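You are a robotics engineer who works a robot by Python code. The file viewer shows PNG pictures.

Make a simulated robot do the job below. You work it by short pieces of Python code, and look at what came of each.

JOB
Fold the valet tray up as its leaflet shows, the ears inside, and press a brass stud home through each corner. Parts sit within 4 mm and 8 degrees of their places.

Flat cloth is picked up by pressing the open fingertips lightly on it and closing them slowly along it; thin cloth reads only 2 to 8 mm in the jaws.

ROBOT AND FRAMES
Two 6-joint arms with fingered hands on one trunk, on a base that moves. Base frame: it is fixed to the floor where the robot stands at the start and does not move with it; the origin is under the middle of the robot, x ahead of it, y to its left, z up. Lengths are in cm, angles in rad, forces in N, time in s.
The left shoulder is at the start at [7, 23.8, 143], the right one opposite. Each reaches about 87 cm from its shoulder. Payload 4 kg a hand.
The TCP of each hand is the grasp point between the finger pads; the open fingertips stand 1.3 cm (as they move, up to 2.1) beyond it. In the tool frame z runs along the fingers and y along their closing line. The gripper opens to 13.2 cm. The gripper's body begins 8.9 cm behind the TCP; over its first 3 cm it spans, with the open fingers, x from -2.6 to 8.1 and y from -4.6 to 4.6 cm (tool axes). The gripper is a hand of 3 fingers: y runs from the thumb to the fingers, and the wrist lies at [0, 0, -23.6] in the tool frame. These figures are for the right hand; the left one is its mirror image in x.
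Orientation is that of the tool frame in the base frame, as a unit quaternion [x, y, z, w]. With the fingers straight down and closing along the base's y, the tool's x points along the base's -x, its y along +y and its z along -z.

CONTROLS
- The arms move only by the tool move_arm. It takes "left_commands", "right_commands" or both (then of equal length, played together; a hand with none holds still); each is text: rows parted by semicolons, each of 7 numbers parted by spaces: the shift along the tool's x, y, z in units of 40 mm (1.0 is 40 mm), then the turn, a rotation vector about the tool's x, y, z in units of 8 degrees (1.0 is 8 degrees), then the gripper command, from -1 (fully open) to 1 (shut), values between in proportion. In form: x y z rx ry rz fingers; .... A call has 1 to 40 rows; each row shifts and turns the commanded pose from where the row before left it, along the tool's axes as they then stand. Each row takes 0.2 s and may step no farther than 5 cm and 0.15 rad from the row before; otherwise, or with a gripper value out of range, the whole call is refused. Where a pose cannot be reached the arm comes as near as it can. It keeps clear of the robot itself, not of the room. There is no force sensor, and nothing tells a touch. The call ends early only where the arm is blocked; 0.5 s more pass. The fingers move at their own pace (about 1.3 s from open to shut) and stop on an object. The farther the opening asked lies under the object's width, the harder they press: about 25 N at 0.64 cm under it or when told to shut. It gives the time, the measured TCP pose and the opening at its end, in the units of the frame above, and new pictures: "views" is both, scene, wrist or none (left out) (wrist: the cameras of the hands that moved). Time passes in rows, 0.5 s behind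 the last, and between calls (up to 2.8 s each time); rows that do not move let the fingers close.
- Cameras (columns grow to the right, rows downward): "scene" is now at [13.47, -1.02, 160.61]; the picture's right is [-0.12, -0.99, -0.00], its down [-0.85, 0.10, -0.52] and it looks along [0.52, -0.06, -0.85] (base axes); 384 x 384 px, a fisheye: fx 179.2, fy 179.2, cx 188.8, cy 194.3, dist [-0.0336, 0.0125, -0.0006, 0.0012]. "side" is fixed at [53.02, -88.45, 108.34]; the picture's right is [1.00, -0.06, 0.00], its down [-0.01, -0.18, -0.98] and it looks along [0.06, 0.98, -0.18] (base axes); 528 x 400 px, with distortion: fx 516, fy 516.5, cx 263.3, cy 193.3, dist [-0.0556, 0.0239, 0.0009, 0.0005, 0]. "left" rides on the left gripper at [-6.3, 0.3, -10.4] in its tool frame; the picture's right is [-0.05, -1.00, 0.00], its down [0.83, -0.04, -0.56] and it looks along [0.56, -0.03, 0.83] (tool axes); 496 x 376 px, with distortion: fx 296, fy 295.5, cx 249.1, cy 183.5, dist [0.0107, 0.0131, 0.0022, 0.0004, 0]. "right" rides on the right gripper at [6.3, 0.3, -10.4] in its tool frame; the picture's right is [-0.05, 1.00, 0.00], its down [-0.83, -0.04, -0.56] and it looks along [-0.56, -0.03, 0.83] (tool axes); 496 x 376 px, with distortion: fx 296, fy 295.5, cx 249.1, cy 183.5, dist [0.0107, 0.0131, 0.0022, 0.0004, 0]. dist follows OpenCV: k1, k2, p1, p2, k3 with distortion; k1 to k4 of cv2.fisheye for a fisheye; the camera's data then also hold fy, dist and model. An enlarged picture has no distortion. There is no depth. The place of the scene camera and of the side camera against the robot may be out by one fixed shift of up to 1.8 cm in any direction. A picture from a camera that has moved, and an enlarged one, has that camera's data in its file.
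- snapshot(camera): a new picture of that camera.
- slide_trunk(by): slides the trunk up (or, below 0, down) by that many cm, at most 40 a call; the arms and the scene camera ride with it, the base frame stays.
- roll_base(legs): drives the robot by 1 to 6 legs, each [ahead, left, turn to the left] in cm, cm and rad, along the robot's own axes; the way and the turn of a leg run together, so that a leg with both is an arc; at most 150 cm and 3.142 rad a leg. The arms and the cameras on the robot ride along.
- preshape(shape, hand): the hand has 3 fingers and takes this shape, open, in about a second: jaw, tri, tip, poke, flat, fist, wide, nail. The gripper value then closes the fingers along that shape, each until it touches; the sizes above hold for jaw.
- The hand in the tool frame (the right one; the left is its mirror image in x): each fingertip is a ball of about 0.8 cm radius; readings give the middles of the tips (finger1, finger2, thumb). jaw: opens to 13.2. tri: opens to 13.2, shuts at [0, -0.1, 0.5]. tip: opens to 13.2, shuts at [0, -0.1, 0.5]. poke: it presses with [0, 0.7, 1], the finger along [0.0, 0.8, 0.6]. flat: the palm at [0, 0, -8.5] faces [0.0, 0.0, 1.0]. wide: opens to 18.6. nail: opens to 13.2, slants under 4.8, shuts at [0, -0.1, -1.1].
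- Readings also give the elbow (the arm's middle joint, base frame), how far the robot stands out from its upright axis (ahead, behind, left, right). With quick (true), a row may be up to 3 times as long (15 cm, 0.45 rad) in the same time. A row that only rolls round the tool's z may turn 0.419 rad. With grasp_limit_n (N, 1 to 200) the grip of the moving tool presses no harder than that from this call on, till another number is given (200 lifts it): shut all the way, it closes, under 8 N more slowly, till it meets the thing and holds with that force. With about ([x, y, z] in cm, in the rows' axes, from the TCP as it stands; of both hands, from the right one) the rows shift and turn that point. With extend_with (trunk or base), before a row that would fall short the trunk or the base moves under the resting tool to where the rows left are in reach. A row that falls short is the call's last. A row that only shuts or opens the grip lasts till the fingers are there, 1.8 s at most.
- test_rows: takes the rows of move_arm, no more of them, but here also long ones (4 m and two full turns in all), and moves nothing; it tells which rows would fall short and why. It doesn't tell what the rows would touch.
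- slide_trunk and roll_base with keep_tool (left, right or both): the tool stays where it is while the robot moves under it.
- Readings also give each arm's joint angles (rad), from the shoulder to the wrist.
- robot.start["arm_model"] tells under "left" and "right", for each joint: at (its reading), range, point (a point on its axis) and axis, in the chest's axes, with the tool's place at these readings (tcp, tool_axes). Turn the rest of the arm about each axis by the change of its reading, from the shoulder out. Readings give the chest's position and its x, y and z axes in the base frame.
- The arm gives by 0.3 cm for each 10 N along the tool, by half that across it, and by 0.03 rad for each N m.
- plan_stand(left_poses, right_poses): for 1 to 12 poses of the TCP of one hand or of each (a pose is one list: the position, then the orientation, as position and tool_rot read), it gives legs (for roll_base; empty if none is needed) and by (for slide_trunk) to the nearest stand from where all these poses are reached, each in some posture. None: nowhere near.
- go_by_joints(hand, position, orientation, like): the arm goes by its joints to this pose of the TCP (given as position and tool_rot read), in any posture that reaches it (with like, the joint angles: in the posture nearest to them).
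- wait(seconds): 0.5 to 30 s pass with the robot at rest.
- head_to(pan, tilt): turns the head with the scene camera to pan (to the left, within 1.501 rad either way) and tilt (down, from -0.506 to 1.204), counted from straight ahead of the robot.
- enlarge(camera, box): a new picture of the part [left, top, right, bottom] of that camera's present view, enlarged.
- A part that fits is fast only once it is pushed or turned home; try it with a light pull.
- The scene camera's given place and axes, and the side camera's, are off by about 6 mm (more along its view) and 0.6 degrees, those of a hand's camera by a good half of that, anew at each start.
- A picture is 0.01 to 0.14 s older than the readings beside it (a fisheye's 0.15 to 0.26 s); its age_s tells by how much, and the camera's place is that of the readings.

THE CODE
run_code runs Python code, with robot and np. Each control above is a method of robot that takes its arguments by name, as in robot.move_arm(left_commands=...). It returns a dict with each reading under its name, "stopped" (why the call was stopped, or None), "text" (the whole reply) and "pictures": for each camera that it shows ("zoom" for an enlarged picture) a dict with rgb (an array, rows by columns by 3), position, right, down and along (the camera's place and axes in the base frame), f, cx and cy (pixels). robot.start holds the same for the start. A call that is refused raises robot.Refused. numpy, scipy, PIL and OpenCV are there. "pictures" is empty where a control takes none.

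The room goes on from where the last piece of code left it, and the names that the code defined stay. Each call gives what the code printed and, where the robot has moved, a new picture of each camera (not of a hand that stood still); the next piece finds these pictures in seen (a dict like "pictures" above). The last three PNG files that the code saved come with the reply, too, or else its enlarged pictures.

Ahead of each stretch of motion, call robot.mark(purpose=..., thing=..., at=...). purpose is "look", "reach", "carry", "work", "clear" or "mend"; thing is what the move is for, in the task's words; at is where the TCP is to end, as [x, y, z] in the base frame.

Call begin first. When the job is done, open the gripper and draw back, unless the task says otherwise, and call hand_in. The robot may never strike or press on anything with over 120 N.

Request:
begin()

```text
The code runs in /workdir/runs/start0.
time_s: 0.0
left_position: [60.84, 12.06, 103.28]
left_tool_rot: [0.0, 1.0, 0.0, 0.001]
left_grip_width: 13.2
left_shape: jaw
left_fingertips: [[-1.18, 7.38, 0.45], [1.18, 7.37, 0.49], [-0.01, -7.45, 0.45]]
left_joint angles: [0.716, -0.241, 0.0, 1.119, -0.188, -1.841, 1.681]
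left_elbow: [29.66, 16.19, 121.55]
right_position: [40.68, -25.35, 97.7]
right_tool_rot: [0.0, 1.0, 0.0, -0.002]
right_grip_width: 13.22
right_shape: jaw
right_fingertips: [[1.11, 7.38, 0.47], [-1.18, 7.45, 0.43], [0.01, -7.56, 0.45]]
right_joint angles: [0.016, 0.072, 0.0, 1.988, 0.079, -2.002, -1.539]
right_elbow: [10.47, -26.0, 110.94]
trunk travel left (down, up): [-87.5, 6.5]
robot x, y, heading: [0.04, 0.05, 0.004]
stands out: [69.6, 23.5, 30.3, 33.9]
chest position: [0.37, -0.03, 142.84]
chest axes: [[1.0, 0.0, -0.0026], [0.0, 1.0, 0.0004], [0.0026, -0.0004, 1.0]]
head pan, tilt: [-0.117, 1.018]
at 0 s; pictures: scene, right, left, side
```

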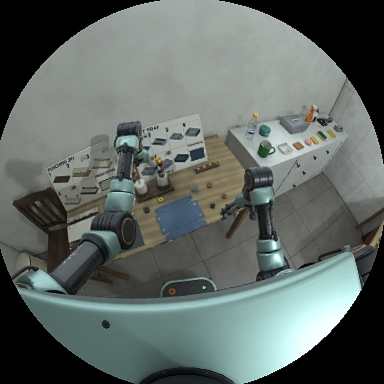

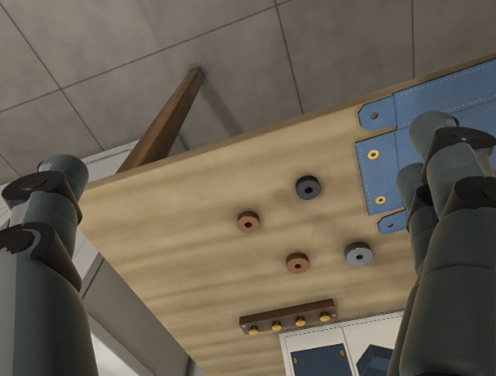

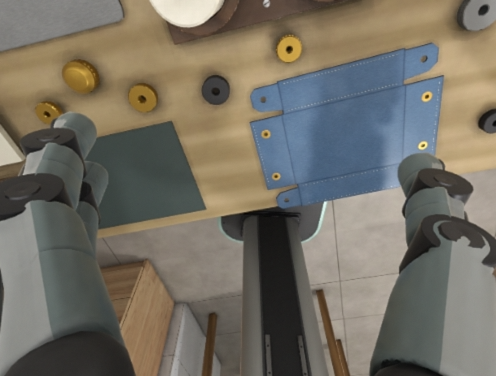

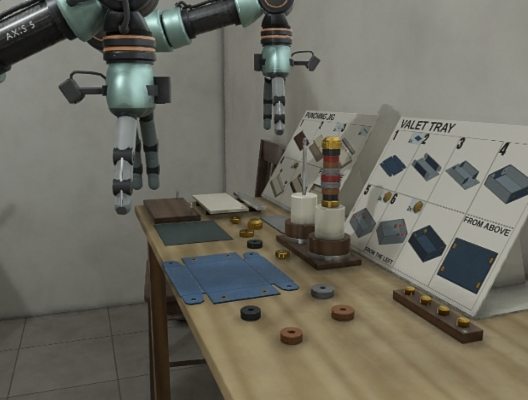

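```python
import numpy as np, cv2
from PIL import Image
print(robot.start.keys())
def sv(p,name):
    Image.fromarray(p['rgb']).save(name)
r=robot.enlarge(camera='side',box=[340,105,528,305]); sv(r['pictures']['zoom'],'a.png'); print({k:(v if k!='rgb' else v.shape) for k,v in r['pictures']['zoom'].items()})
r=robot.enlarge(camera='scene',box=[135,105,225,185]); sv(r['pictures']['zoom'],'b.png')
r=robot.enlarge(camera='scene',box=[130,150,240,250]); sv(r['pictures']['zoom'],'c.png')
print(robot.start['arm_model'])
```

```text
dict_keys(['stopped', 'text', 'time_s', 'left_position', 'left_tool_rot', 'left_grip_width', 'left_shape', 'left_fingertips', 'left_joint angles', 'left_elbow', 'right_position', 'right_tool_rot', 'right_grip_width', 'right_shape', 'right_fingertips', 'right_joint angles', 'right_elbow', 'trunk travel left (down, up)', 'robot x, y, heading', 'stands out', 'chest position', 'chest axes', 'head pan, tilt', 'pictures', 'arm_model'])
{'position': array([ 53.02, -88.45, 108.34]), 'right': array([ 0.9983, -0.059 ,  0.    ]), 'down': array([-0.0109, -0.1836, -0.983 ]), 'along': array([ 0.058 ,  0.9812, -0.1839]), 'f': 1016.2, 'cx': -24.8, 'cy': 176.5, 'age_s': 0.109, 'rgb': (399, 528, 3)}
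{'left': {'at': [0.71506, -0.2412, 0.0, 1.11876, -0.18867, -1.84202, 1.6804], 'range': [[-1.15192, 2.96706], [-0.40143, 2.56563], [0.0, 0.0], [0.03491, 2.51327], [-2.86234, 2.86234], [-2.00713, 2.00713], [-3.00197, 3.00197]], 'point': [[6.63, 16.85, 0.05], [6.63, 23.83, 0.05], [12.77, 21.53, -6.98], [29.36, 16.16, -21.43], [39.75, 14.47, -21.51], [60.27, 12.23, -15.67], [60.29, 12.23, -21.17]], 'axis': [[0.0, -1.0, 0.0004], [0.7533, 0.0003, 0.6576], [0.0, 0.0, 0.0], [-0.1571, -0.971, 0.1803], [-0.9566, 0.1042, -0.2721], [-0.1083, -0.9941, -0.0001], [-0.0044, 0.0003, 1.0]], 'slides': [False, False, False, False, False, False, False], 'tcp': [60.37, 12.22, -39.31], 'tool_axes': [[-1.0, -0.0011, -0.0044], [-0.0011, 1.0, -0.0003], [0.0044, -0.0003, -1.0]]}, 'right': {'at': [0.01606, 0.07121, 0.0, 1.98845, 0.07854, -2.00172, -1.53903], 'range': [[-1.15192, 2.96706], [-0.40143, 2.56563], [0.0, 0.0], [0.03491, 2.51327], [-2.86234, 2.86234], [-2.00713, 2.00713], [-3.00197, 3.00197]], 'point': [[6.63, -16.73, 0.07], [6.63, -23.71, 0.07], [6.81, -24.39, -9.52], [10.22, -26.0, -31.84], [20.63, -25.9, -30.29], [40.07, -25.28, -21.25], [40.1, -25.28, -26.75]], 'axis': [[0.0, -1.0, 0.0004], [-0.9998, 0.0, -0.0186], [0.0, 0.0, 0.0], [-0.0013, -0.9974, 0.0716], [0.9063, 0.029, 0.4215], [0.0318, -0.9995, 0.0005], [0.0042, -0.0003, -1.0]], 'slides': [False, False, False, False, False, False, False], 'tcp': [40.17, -25.29, -44.88], 'tool_axes': [[-1.0, 0.0, -0.0042], [0.0, 1.0, -0.0003], [0.0042, -0.0003, -1.0]]}}
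at 0 s; pictures: a.png, b.png, c.png
```

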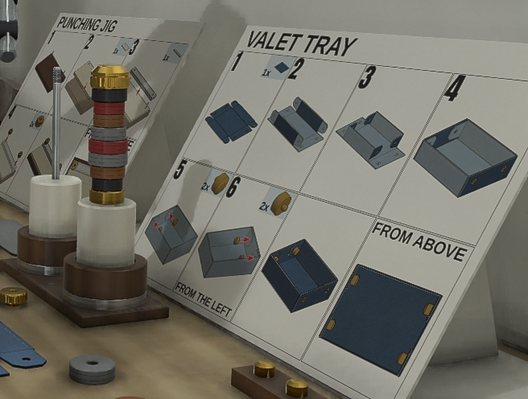

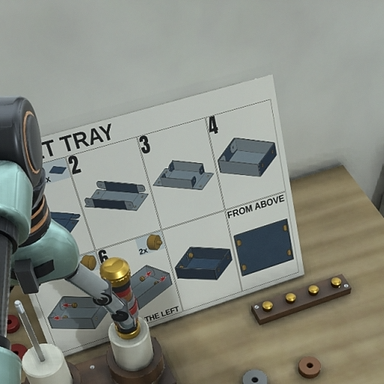

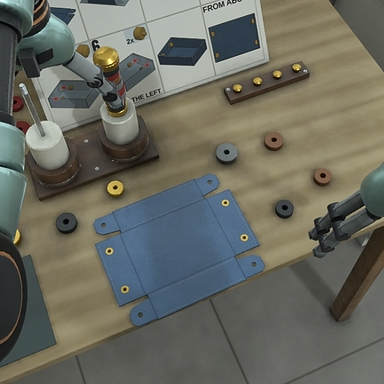

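```python
def zoom(cam,box,name,scale=2):
    r=robot.enlarge(camera=cam,box=box); p=r['pictures']['zoom']
    im=Image.fromarray(p['rgb']); im=im.resize((im.width*scale,im.height*scale),Image.LANCZOS); im.save(name); return p
zoom('side',[370,135,458,201],'a.png');zoom('side',[440,140,528,206],'b.png');zoom('side',[345,195,433,261],'c.png');
```

```text
at 0 s; pictures: a.png, b.png, c.png
```

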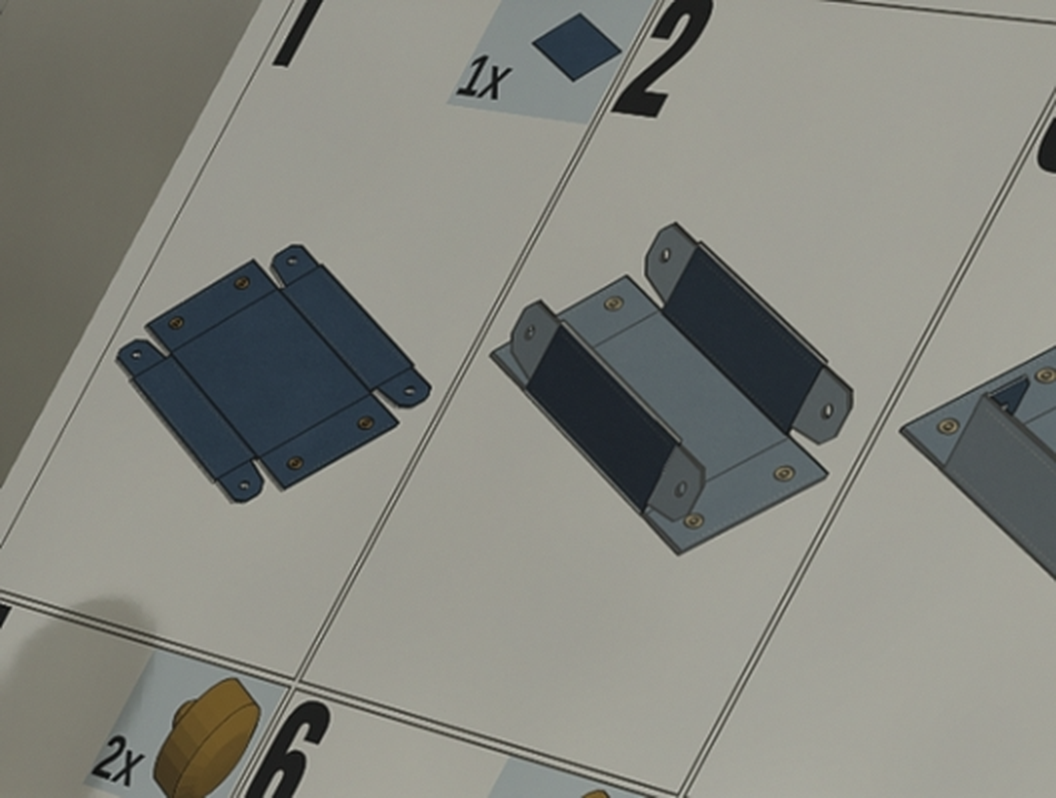

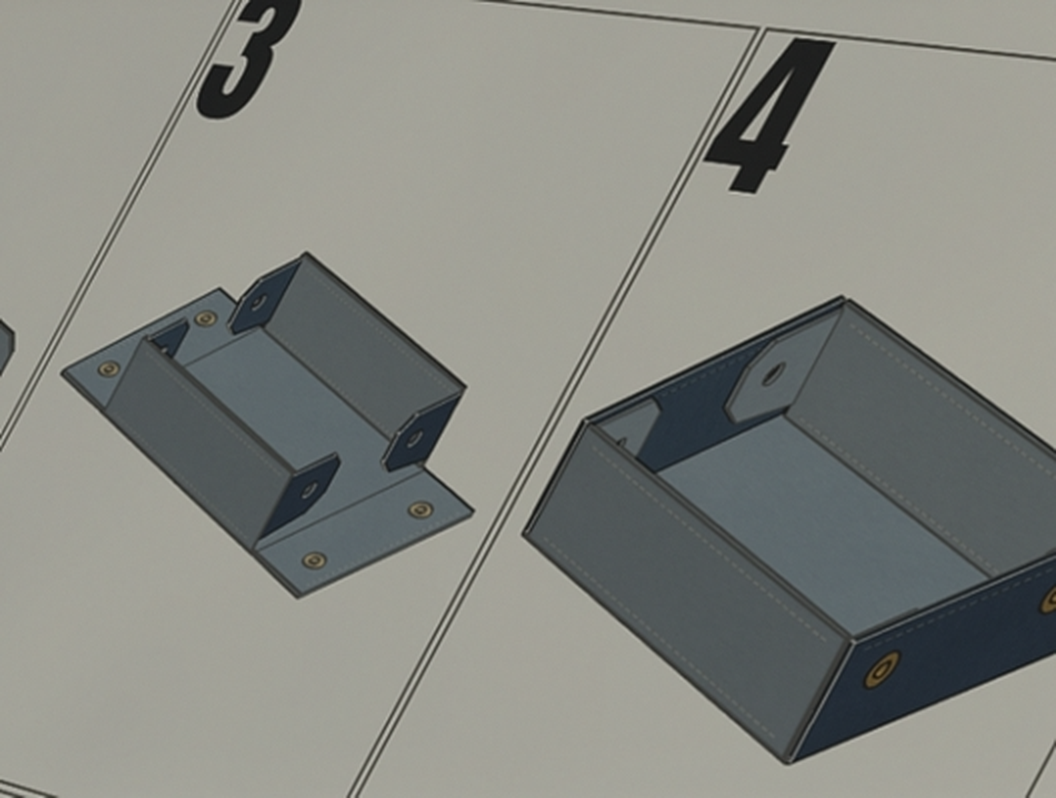

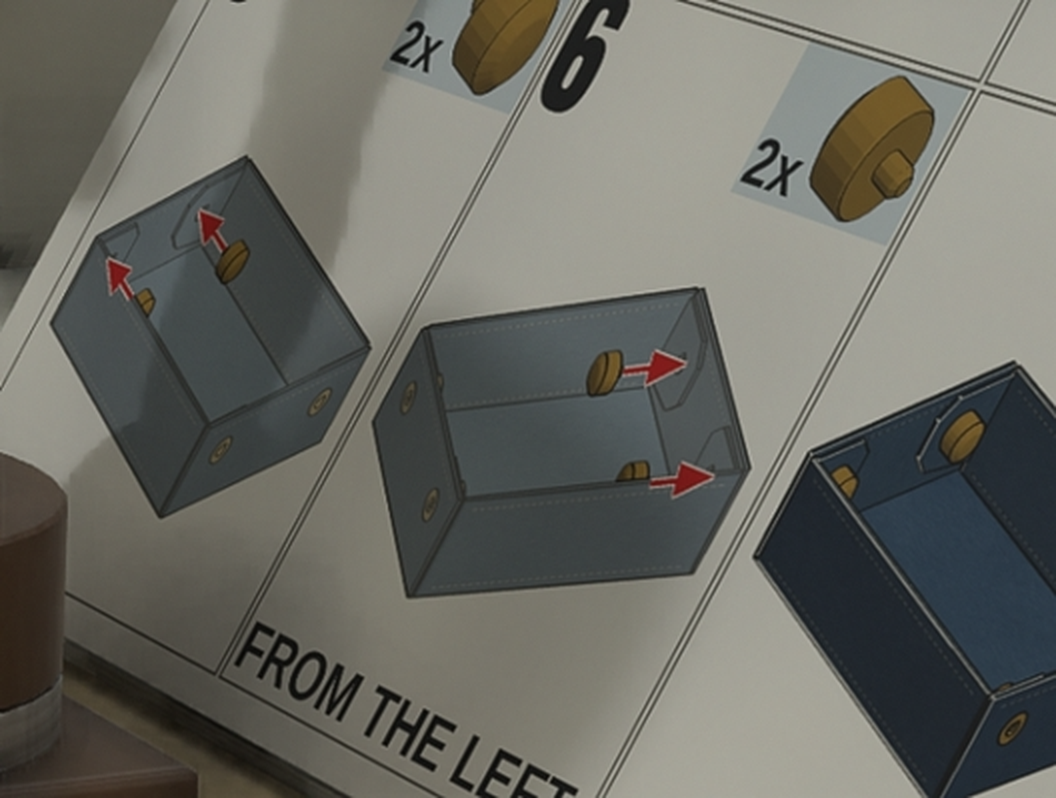

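```python
zoom('side',[405,222,505,297],'a.png');zoom('side',[390,275,490,350],'b.png');zoom('side',[155,225,305,335],'c.png');
```

```text
at 0 s; pictures: a.png, b.png, c.png
```

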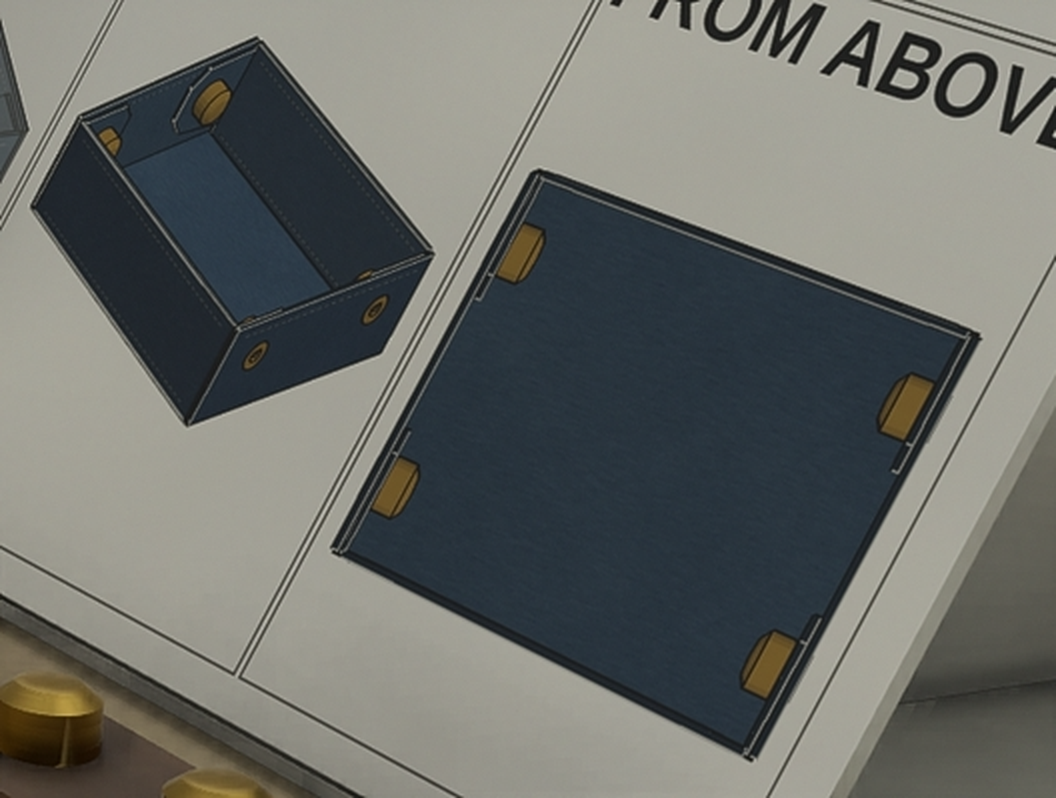

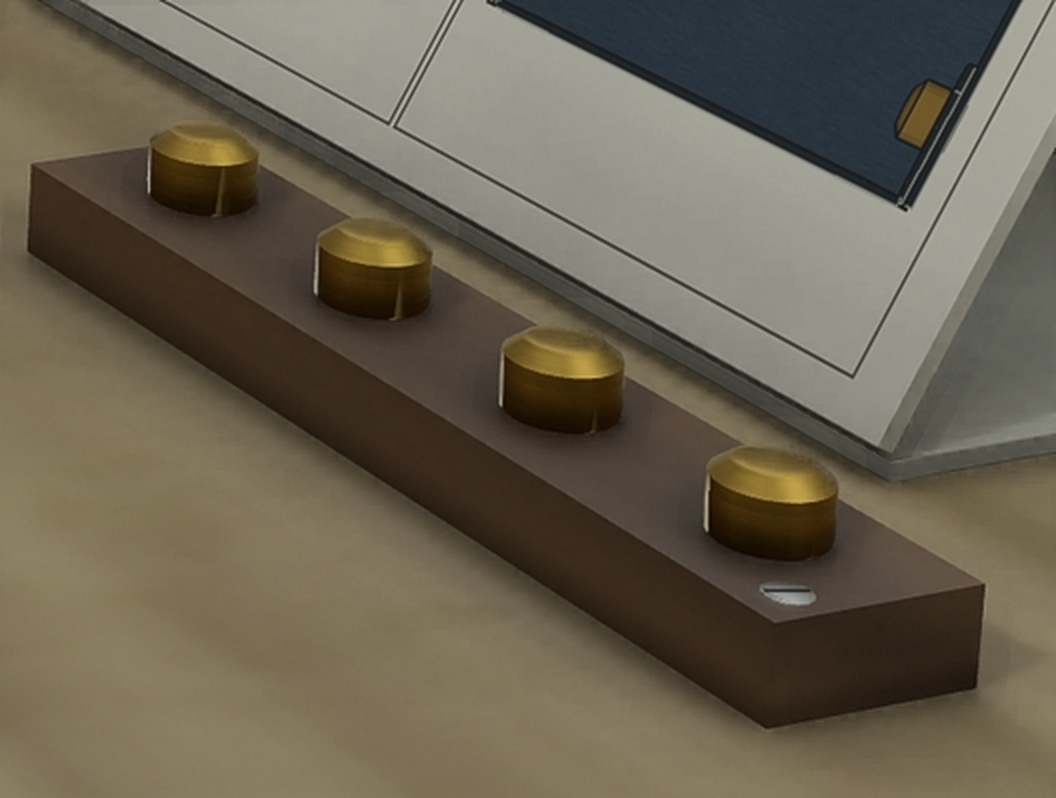

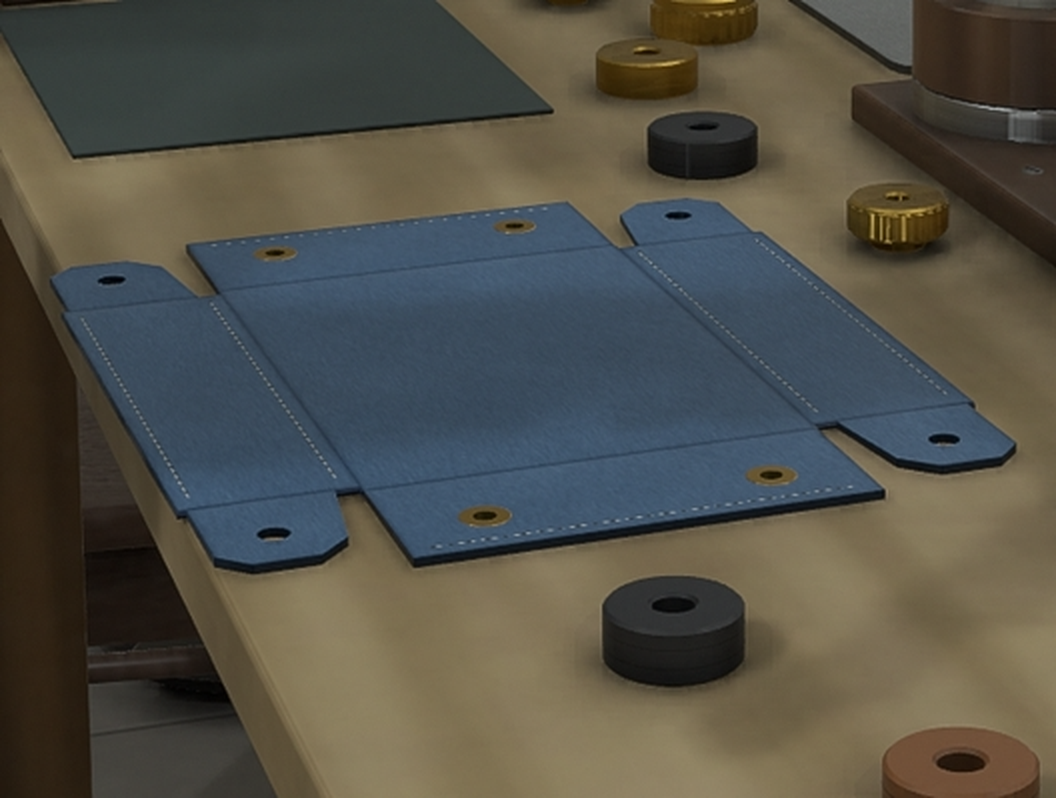

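```python
Z={}
Z['sc_tray']=zoom('scene',[148,182,214,248],'a.png',3)
Z['l_tray']=zoom('left',[235,30,465,215],'b.png',2)
Z['r_tray']=zoom('right',[330,60,496,250],'c.png',2)
for k,p in Z.items(): print(k,{k:(v if k!='rgb' else v.shape) for k,v in p.items()})
for k,p in robot.start['pictures'].items(): print(k,{k:(v if k!='rgb' else v.shape) for k,v in p.items()})
```

```text
sc_tray {'position': array([ 13.47,  -1.02, 160.61]), 'right': array([-1.170e-01, -9.931e-01, -1.000e-04]), 'down': array([-0.8465,  0.0998, -0.523 ]), 'along': array([ 0.5194, -0.0611, -0.8523]), 'f': 993.1, 'cx': 238.1, 'cy': 69.7, 'age_s': 0.232, 'rgb': (384, 384, 3)}
l_tray {'position': array([ 67.33,  12.56, 113.72]), 'right': array([ 0.0538, -0.9986, -0.001 ]), 'down': array([-0.8304, -0.0453,  0.5553]), 'along': array([-0.5545, -0.0291, -0.8316]), 'f': 599.5, 'cx': 45.8, 'cy': 311.2, 'age_s': 0.023, 'rgb': (375, 496, 3)}
r_tray {'position': array([ 34.39, -24.96, 108.19]), 'right': array([5.150e-02, 9.987e-01, 5.000e-04]), 'down': array([ 0.8311, -0.0432,  0.5545]), 'along': array([ 0.5537, -0.0282, -0.8323]), 'f': 584.4, 'cx': -4.3, 'cy': 244.1, 'age_s': 0.037, 'rgb': (375, 496, 3)}
scene {'position': array([ 13.47,  -1.02, 160.61]), 'right': array([-1.170e-01, -9.931e-01, -1.000e-04]), 'down': array([-0.8465,  0.0998, -0.523 ]), 'along': array([ 0.5194, -0.0611, -0.8523]), 'f': 179.2, 'cx': 188.8, 'cy': 194.3, 'fy': 179.2, 'dist': array([-0.0336,  0.0125, -0.0006,  0.0012]), 'model': 'fisheye', 'age_s': 0.232, 'rgb': (384, 384, 3)}
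right {'position': array([ 34.39, -24.96, 108.19]), 'right': array([5.150e-02, 9.987e-01, 5.000e-04]), 'down': array([ 0.8311, -0.0432,  0.5545]), 'along': array([ 0.5537, -0.0282, -0.8323]), 'f': 296.0, 'cx': 249.1, 'cy': 183.5, 'fy': 295.5, 'dist': array([0.0107, 0.0131, 0.0022, 0.0004, 0.    ]), 'model': 'radial', 'age_s': 0.037, 'rgb': (376, 496, 3)}
left {'position': array([ 67.33,  12.56, 113.72]), 'right': array([ 0.0538, -0.9986, -0.001 ]), 'down': array([-0.8304, -0.0453,  0.5553]), 'along': array([-0.5545, -0.0291, -0.8316]), 'f': 296.0, 'cx': 249.1, 'cy': 183.5, 'fy': 295.5, 'dist': array([0.0107, 0.0131, 0.0022, 0.0004, 0.    ]), 'model': 'radial', 'age_s': 0.023, 'rgb': (376, 496, 3)}
side {'position': array([ 53.02, -88.45, 108.34]), 'right': array([ 0.9983, -0.059 ,  0.    ]), 'down': array([-0.0109, -0.1836, -0.983 ]), 'along': array([ 0.058 ,  0.9812, -0.1839]), 'f': 516.0, 'cx': 263.3, 'cy': 193.3, 'fy': 516.5, 'dist': array([-0.0556,  0.0239,  0.0009,  0.0005,  0.    ]), 'model': 'radial', 'age_s': 0.109, 'rgb': (400, 528, 3)}
at 0 s; pictures: a.png, b.png, c.png
```

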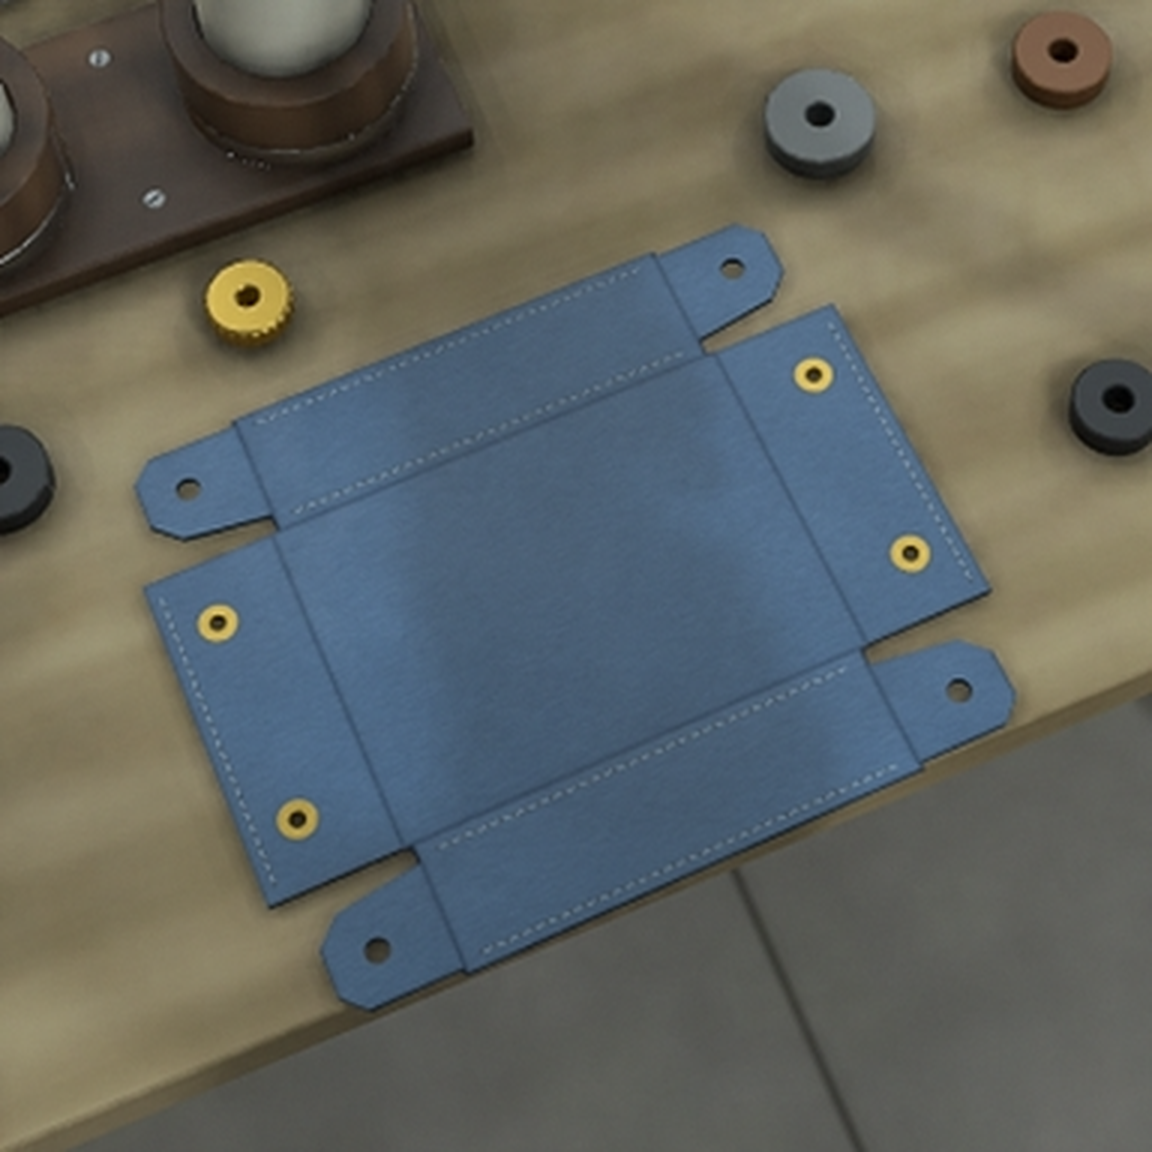

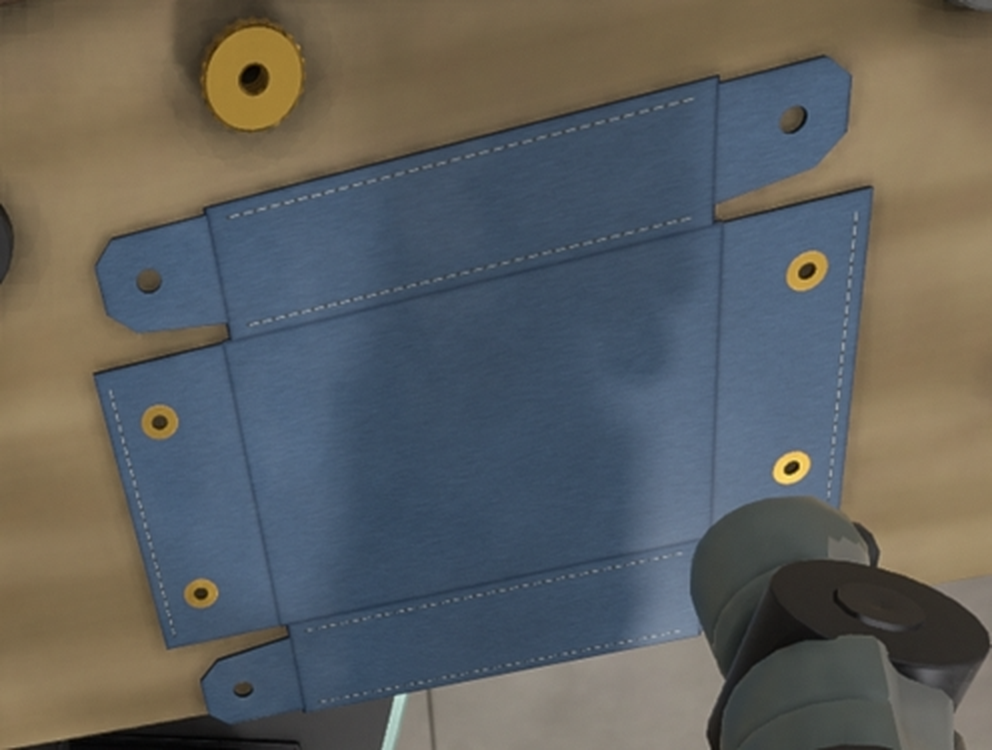

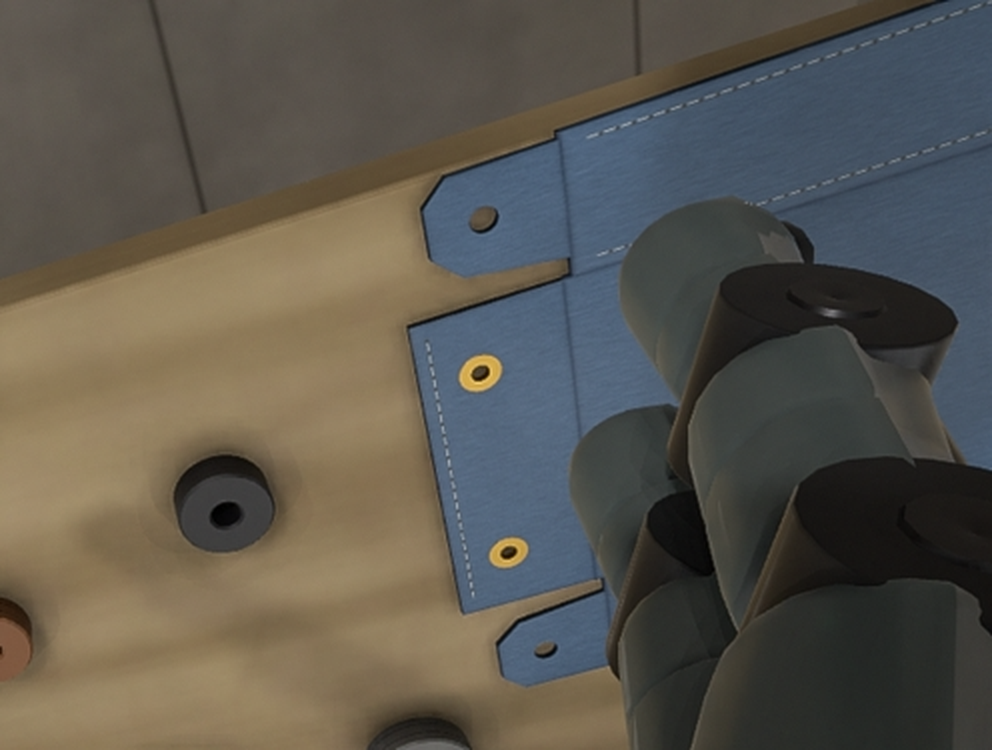

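```python
from scipy.spatial.transform import Rotation as Rot
from scipy.optimize import least_squares
np.set_printoptions(precision=2,suppress=True,linewidth=160)
Z['s_tray']=robot.enlarge(camera='side',box=[155,225,305,335])['pictures']['zoom']
def camR(p): return np.array([p['right'],p['down'],p['along']]).T
def ray(p,uv,s=1):
    u=(uv[0]+0.5)/s-0.5; v=(uv[1]+0.5)/s-0.5
    d=camR(p)@np.array([(u-p['cx'])/p['f'],(v-p['cy'])/p['f'],1]); return np.array(p['position'],float),d/np.linalg.norm(d)
def onz(p,uv,z,s=1):
    o,d=ray(p,uv,s); return o+d*(z-o[2])/d[2]
def proj(p,X,s=1):
    c=(np.array(X,float)-p['position'])@camR(p)
    u=c[...,0]/c[...,2]*p['f']+p['cx']; v=c[...,1]/c[...,2]*p['f']+p['cy']
    return np.stack([(u+.5)*s-.5,(v+.5)*s-.5],-1)
def tri(rays):
    A=np.zeros((3,3));b=np.zeros(3)
    for o,d in rays:
        M=np.eye(3)-np.outer(d,d);A+=M;b+=M@o
    X=np.linalg.solve(A,b); return X,[np.linalg.norm(np.cross(X-o,d)) for o,d in rays]
obs={'sc_tray':(3,dict(gFL=(217,622),gNL=(297,819),gFR=(813,375),gNR=(910,553),hFL=(188,488),hNL=(377,949),hFR=(732,267),hNR=(959,689),bFL=(273,533),bNL=(402,848),bFR=(717,352),bNR=(864,648),eFL=(144,588),eNL=(271,905),eFR=(834,304),eNR=(990,590),lFL=(233,423),lFR=(655,253),lNL=(468,971),lNR=(923,767))),
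'l_tray':(2,dict(gFL=(159,422),gNL=(200,593),gFR=(807,271),gNR=(791,467),hFL=(148,280),hNL=(243,689),hFR=(793,119),bFL=(224,343),bNL=(279,626),bFR=(723,222),eFL=(94,375),eNL=(168,648),eFR=(872,187),lFL=(204,209),lFR=(719,76),lNL=(304,711))),
'r_tray':(2,dict(gNR=(480,373),gFR=(508,552),hNR=(483,218),hFR=(545,649),eNR=(409,327),eFR=(463,613),lNR=(555,132))),
's_tray':(2,dict(gNL=(275,253),gFL=(514,226),gNR=(485,516),gFR=(771,475),hNL=(111,280),hFL=(677,215),hNR=(273,534),hFR=(944,439),eNL=(186,245),eFL=(567,203),eNR=(414,558),eFR=(885,492)))}
names=list(obs['sc_tray'][1])
P={}
for n in names:
    rs=[ray(Z[c],o[n],s) for c,(s,o) in obs.items() if n in o]
    if len(rs)>1:
        X,e=tri(rs);P[n]=X;print(n,X,np.array(e))
```

```text
gFL [51.47  9.59 77.61] [0.12 0.23 0.31]
gNL [44.97  7.53 77.61] [0.1  0.2  0.27]
gFR [57.65 -9.45 77.72] [0.16 0.39 0.28 0.34]
gNR [ 51.15 -11.49  77.66] [0.06 0.34 0.18 0.29]
hFL [56.09 10.33 77.59] [0.14 0.23 0.31]
hNL [40.8   5.47 77.62] [0.06 0.18 0.21]
hFR [61.86 -7.41 77.73] [0.18 0.41 0.3  0.36]
hNR [ 46.65 -12.19  77.43] [0.06 0.08 0.05]
bFL [54.05  7.8  77.75] [0.04 0.04]
bNL [43.58  4.55 77.75] [0.01 0.01]
bFR [58.6  -6.38 77.97] [0. 0.]
eFL [52.93 11.78 77.54] [0.17 0.22 0.35]
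eNL [42.49  8.42 77.59] [0.1  0.17 0.23]
eFR [ 60.17 -10.46  77.65] [0.15 0.42 0.31 0.37]
eNR [ 49.81 -13.68  77.38] [0.05 0.08 0.03]
lFL [58.05  8.87 77.65] [0.07 0.07]
lFR [62.45 -4.86 78.01] [0.04 0.04]
lNL [39.76  2.98 77.71] [0.07 0.07]
lNR [ 44.28 -10.77  77.7 ] [0. 0.]
at 0 s; pictures: 014_zoom.png
```

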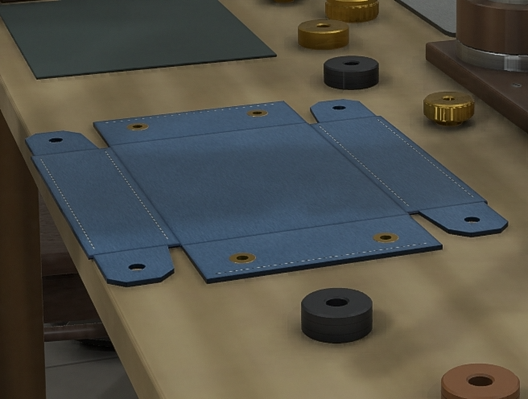

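```python
Z['sc_stud']=zoom('scene',[180,150,240,210],'a.png',3)
Z['r_stud']=zoom('right',[225,270,355,368],'b.png',2)
Z['s_hand']=zoom('side',[40,50,240,230],'c.png',2)
```

```text
at 0 s; pictures: a.png, b.png, c.png
```

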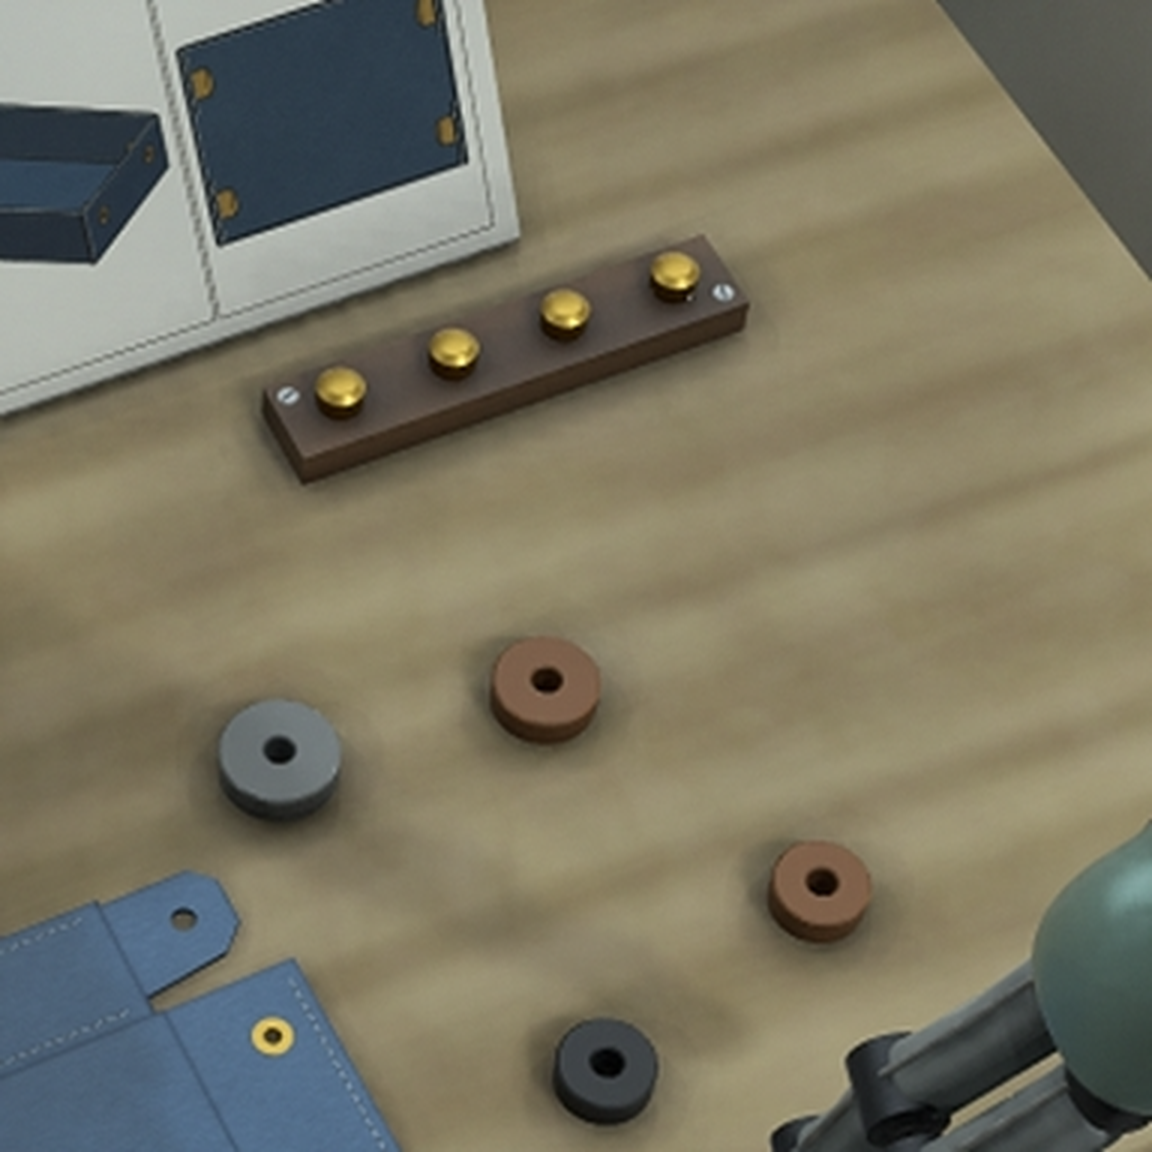

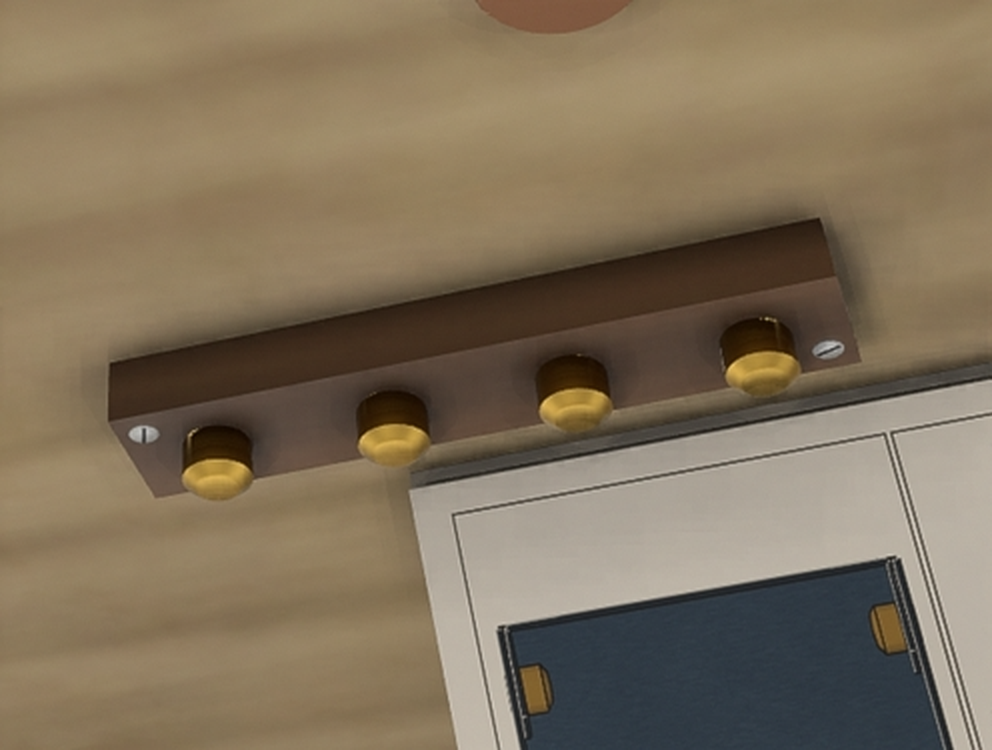

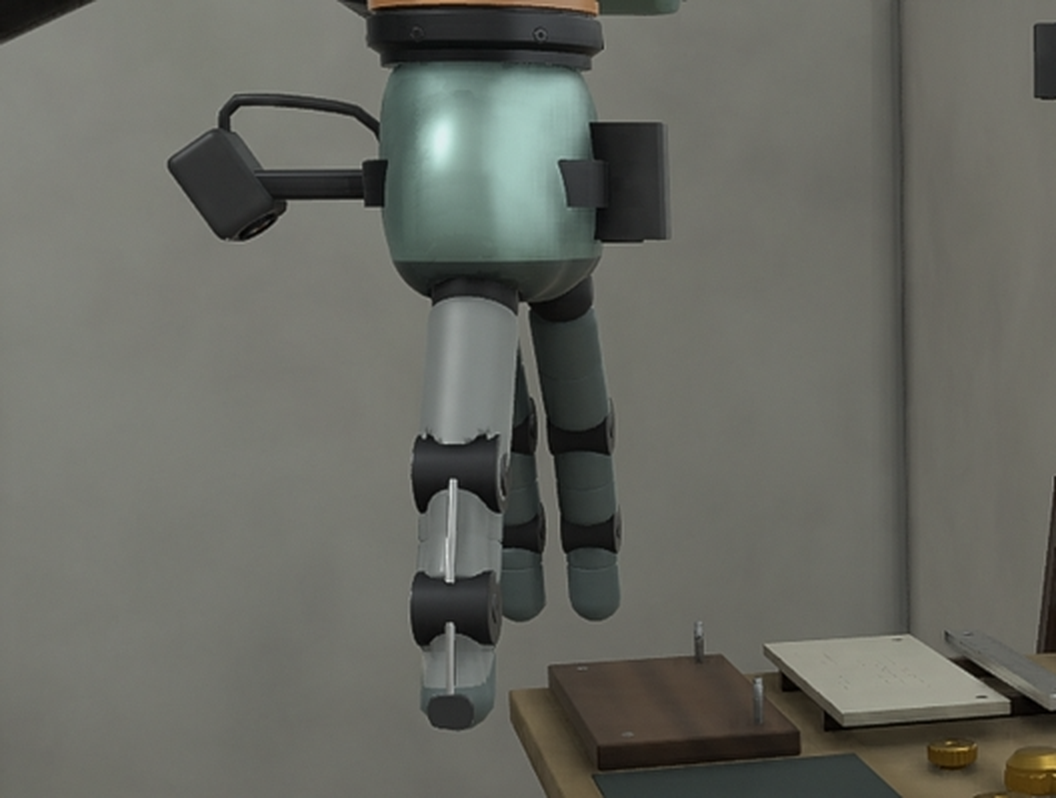

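```python
Z['s_stud']=robot.enlarge(camera='side',box=[390,275,490,350])['pictures']['zoom']
obs['sc_stud']=(3,dict(scrL=(288,396),scrR=(723,292),rkNLt=(303,461),rkNRt=(749,305),rkNLb=(303,484),rkNRb=(745,329),rkFLt=(263,390),rkFRt=(703,235),gFR=(273,1036),hFR=(183,918),eFR=(293,959)))
obs['r_stud']=(2,dict(scrL=(828,349),scrR=(143,434),rkNLt=(837,277),rkNRt=(109,421),rkNLb=(820,218),rkNRb=(111,362),rkFLt=(861,361),rkFRt=(157,497)))
obs['s_stud']=(2,dict(scrR=(787,594),rkNLt=(32,164),rkNRt=(776,622),rkNLb=(28,251),rkNRb=(768,728),rkFRt=(985,584)))
camof={'sc':'scene','l':'left','r':'right','s':'side'}
names=sorted({n for c,(s,o) in obs.items() for n in o})
cams=['scene','side','left','right']
def corr(p,dp,dr):
    q=dict(p);R=camR(p);q['position']=np.array(p['position'])+R@dp;R2=R@Rot.from_rotvec(dr).as_matrix()
    q['right'],q['down'],q['along']=R2.T;return q
X0=[]
for n in names:
    rs=[ray(Z[c],o[n],s) for c,(s,o) in obs.items() if n in o]
    X0.append(tri(rs)[0] if len(rs)>1 else onz(Z['sc_tray'],obs['sc_tray'][1][n],77.6,3))
flat=[i for i,n in enumerate(names) if n[0] in 'ghbel']
def res(x):
    C=x[:24].reshape(4,6);X=x[25:].reshape(-1,3);r=[]
    for c,(s,o) in obs.items():
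        k=cams.index(camof[c.split('_')[0]]);q=corr(Z[c],C[k,:3],C[k,3:])
        for n,uv in o.items(): r+=list((proj(q,X[names.index(n)],s)-uv)/1.5)
    for k,(a,b) in enumerate([(1.0,.008),(1.0,.008),(.25,.005),(.25,.005)]): r+=list(C[k,:3]/a)+list(C[k,3:]/b)
    r+=list((X[flat,2]-x[24])/0.02)
    return np.array(r)
sol=least_squares(res,np.r_[np.zeros(24),77.6,np.ravel(X0)])
C=sol.x[:24].reshape(4,6);P=dict(zip(names,sol.x[25:].reshape(-1,3)))
print(np.round(C,4).tolist(),sol.x[24],np.sqrt(np.mean(sol.fun**2)))
cen=np.mean([P[n] for n in ['gFL','gFR','gNL','gNR','hFL','hFR','hNL','hNR']],0)
v=(P['gFL']-P['gFR'])+(P['gNL']-P['gNR'])+(P['hFL']-P['hFR'])+(P['hNL']-P['hNR']);v[2]=0;v/=np.linalg.norm(v);u=np.array([v[1],-v[0],0])
print(cen,np.degrees(np.arctan2(u[1],u[0])))
for n in names: print(n,P[n],np.array([(P[n]-cen)@u,(P[n]-cen)@v]))
```

```text
[[0.4871, -0.1654, -0.7915, -0.0027, -0.0006, 0.012], [-0.6352, -0.5264, 0.3859, -0.0029, -0.0001, -0.0017], [0.0589, 0.1241, -0.2261, -0.0025, 0.0016, -0.0025], [0.0555, -0.1593, 0.2934, 0.0072, -0.0007, -0.0031]] 77.8672605481933 0.44367510363636603
[50.96 -1.14 77.87] 17.588356022464254
bFL [53.95  7.64 77.87] [5.5  7.46]
bFR [58.48 -6.71 77.86] [ 5.49 -7.58]
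bNL [43.39  4.4  77.87] [-5.54  7.57]
bNR [47.82 -9.84 77.87] [-5.62 -7.35]
eFL [52.65 11.64 77.86] [ 5.47 11.67]
eFR [ 59.74 -10.67  77.86] [  5.49 -11.74]
eNL [42.18  8.29 77.86] [-5.52 11.64]
eNR [ 49.22 -13.94  77.86] [ -5.52 -11.68]
gFL [51.18  9.45 77.87] [ 3.41 10.03]
gFR [57.24 -9.68 77.88] [  3.4  -10.04]
gNL [44.67  7.4  77.87] [-3.42 10.04]
gNR [ 50.74 -11.72  77.87] [ -3.4  -10.02]
hFL [55.8  10.18 77.87] [8.04 9.33]
hFR [61.45 -7.62 77.88] [ 8.04 -9.35]
hNL [40.48  5.33 77.87] [-8.03  9.33]
hNR [ 46.11 -12.45  77.87] [-8.04 -9.32]
lFL [57.97  8.7  77.86] [9.66 7.26]
lFR [62.39 -5.19 77.86] [ 9.67 -7.32]
lNL [39.54  2.83 77.86] [-9.69  7.24]
lNR [ 43.88 -11.01  77.87] [-9.73 -7.27]
rkFLt [ 80.01 -12.66  79.09] [ 24.21 -19.77]
rkFRt [ 84.57 -28.06  79.09] [ 23.91 -35.82]
rkNLb [ 77.05 -13.53  77.69] [ 21.13 -19.7 ]
rkNLt [ 77.05 -13.5   79.06] [ 21.13 -19.67]
rkNRb [ 81.5  -28.96  77.71] [ 20.71 -35.75]
rkNRt [ 81.5  -28.94  79.1 ] [ 20.71 -35.73]
scrL [ 79.67 -13.4   79.03] [ 23.67 -20.37]
scrR [ 81.98 -28.21  79.11] [ 21.4  -35.18]
at 0 s; pictures: 018_zoom.png
```

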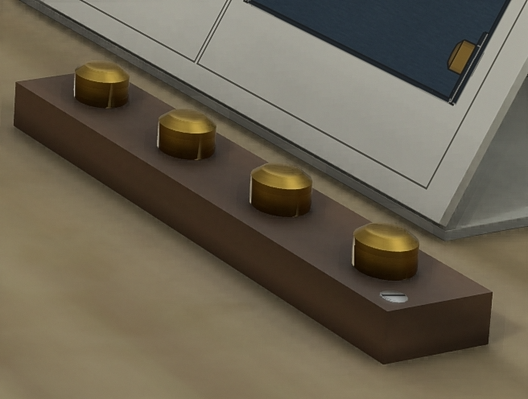

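```python
CAL={k:C[i].copy() for i,k in enumerate(cams)}
def zc(cam,box,name=None,scale=2):
    p=robot.enlarge(camera=cam,box=box)['pictures']['zoom']
    if name:
        im=Image.fromarray(p['rgb']); im.resize((im.width*scale,im.height*scale),Image.LANCZOS).save(name)
    q=corr(p,CAL[cam][:3],CAL[cam][3:]); q['raw']=p; return q
A1=zc('scene',[105,135,225,255],'a.png',3)
A2=zc('side',[200,120,420,350],'b.png',2)
A3=zc('side',[400,283,445,317],'c.png',2)
```

```text
at 0 s; pictures: a.png, b.png, c.png
```

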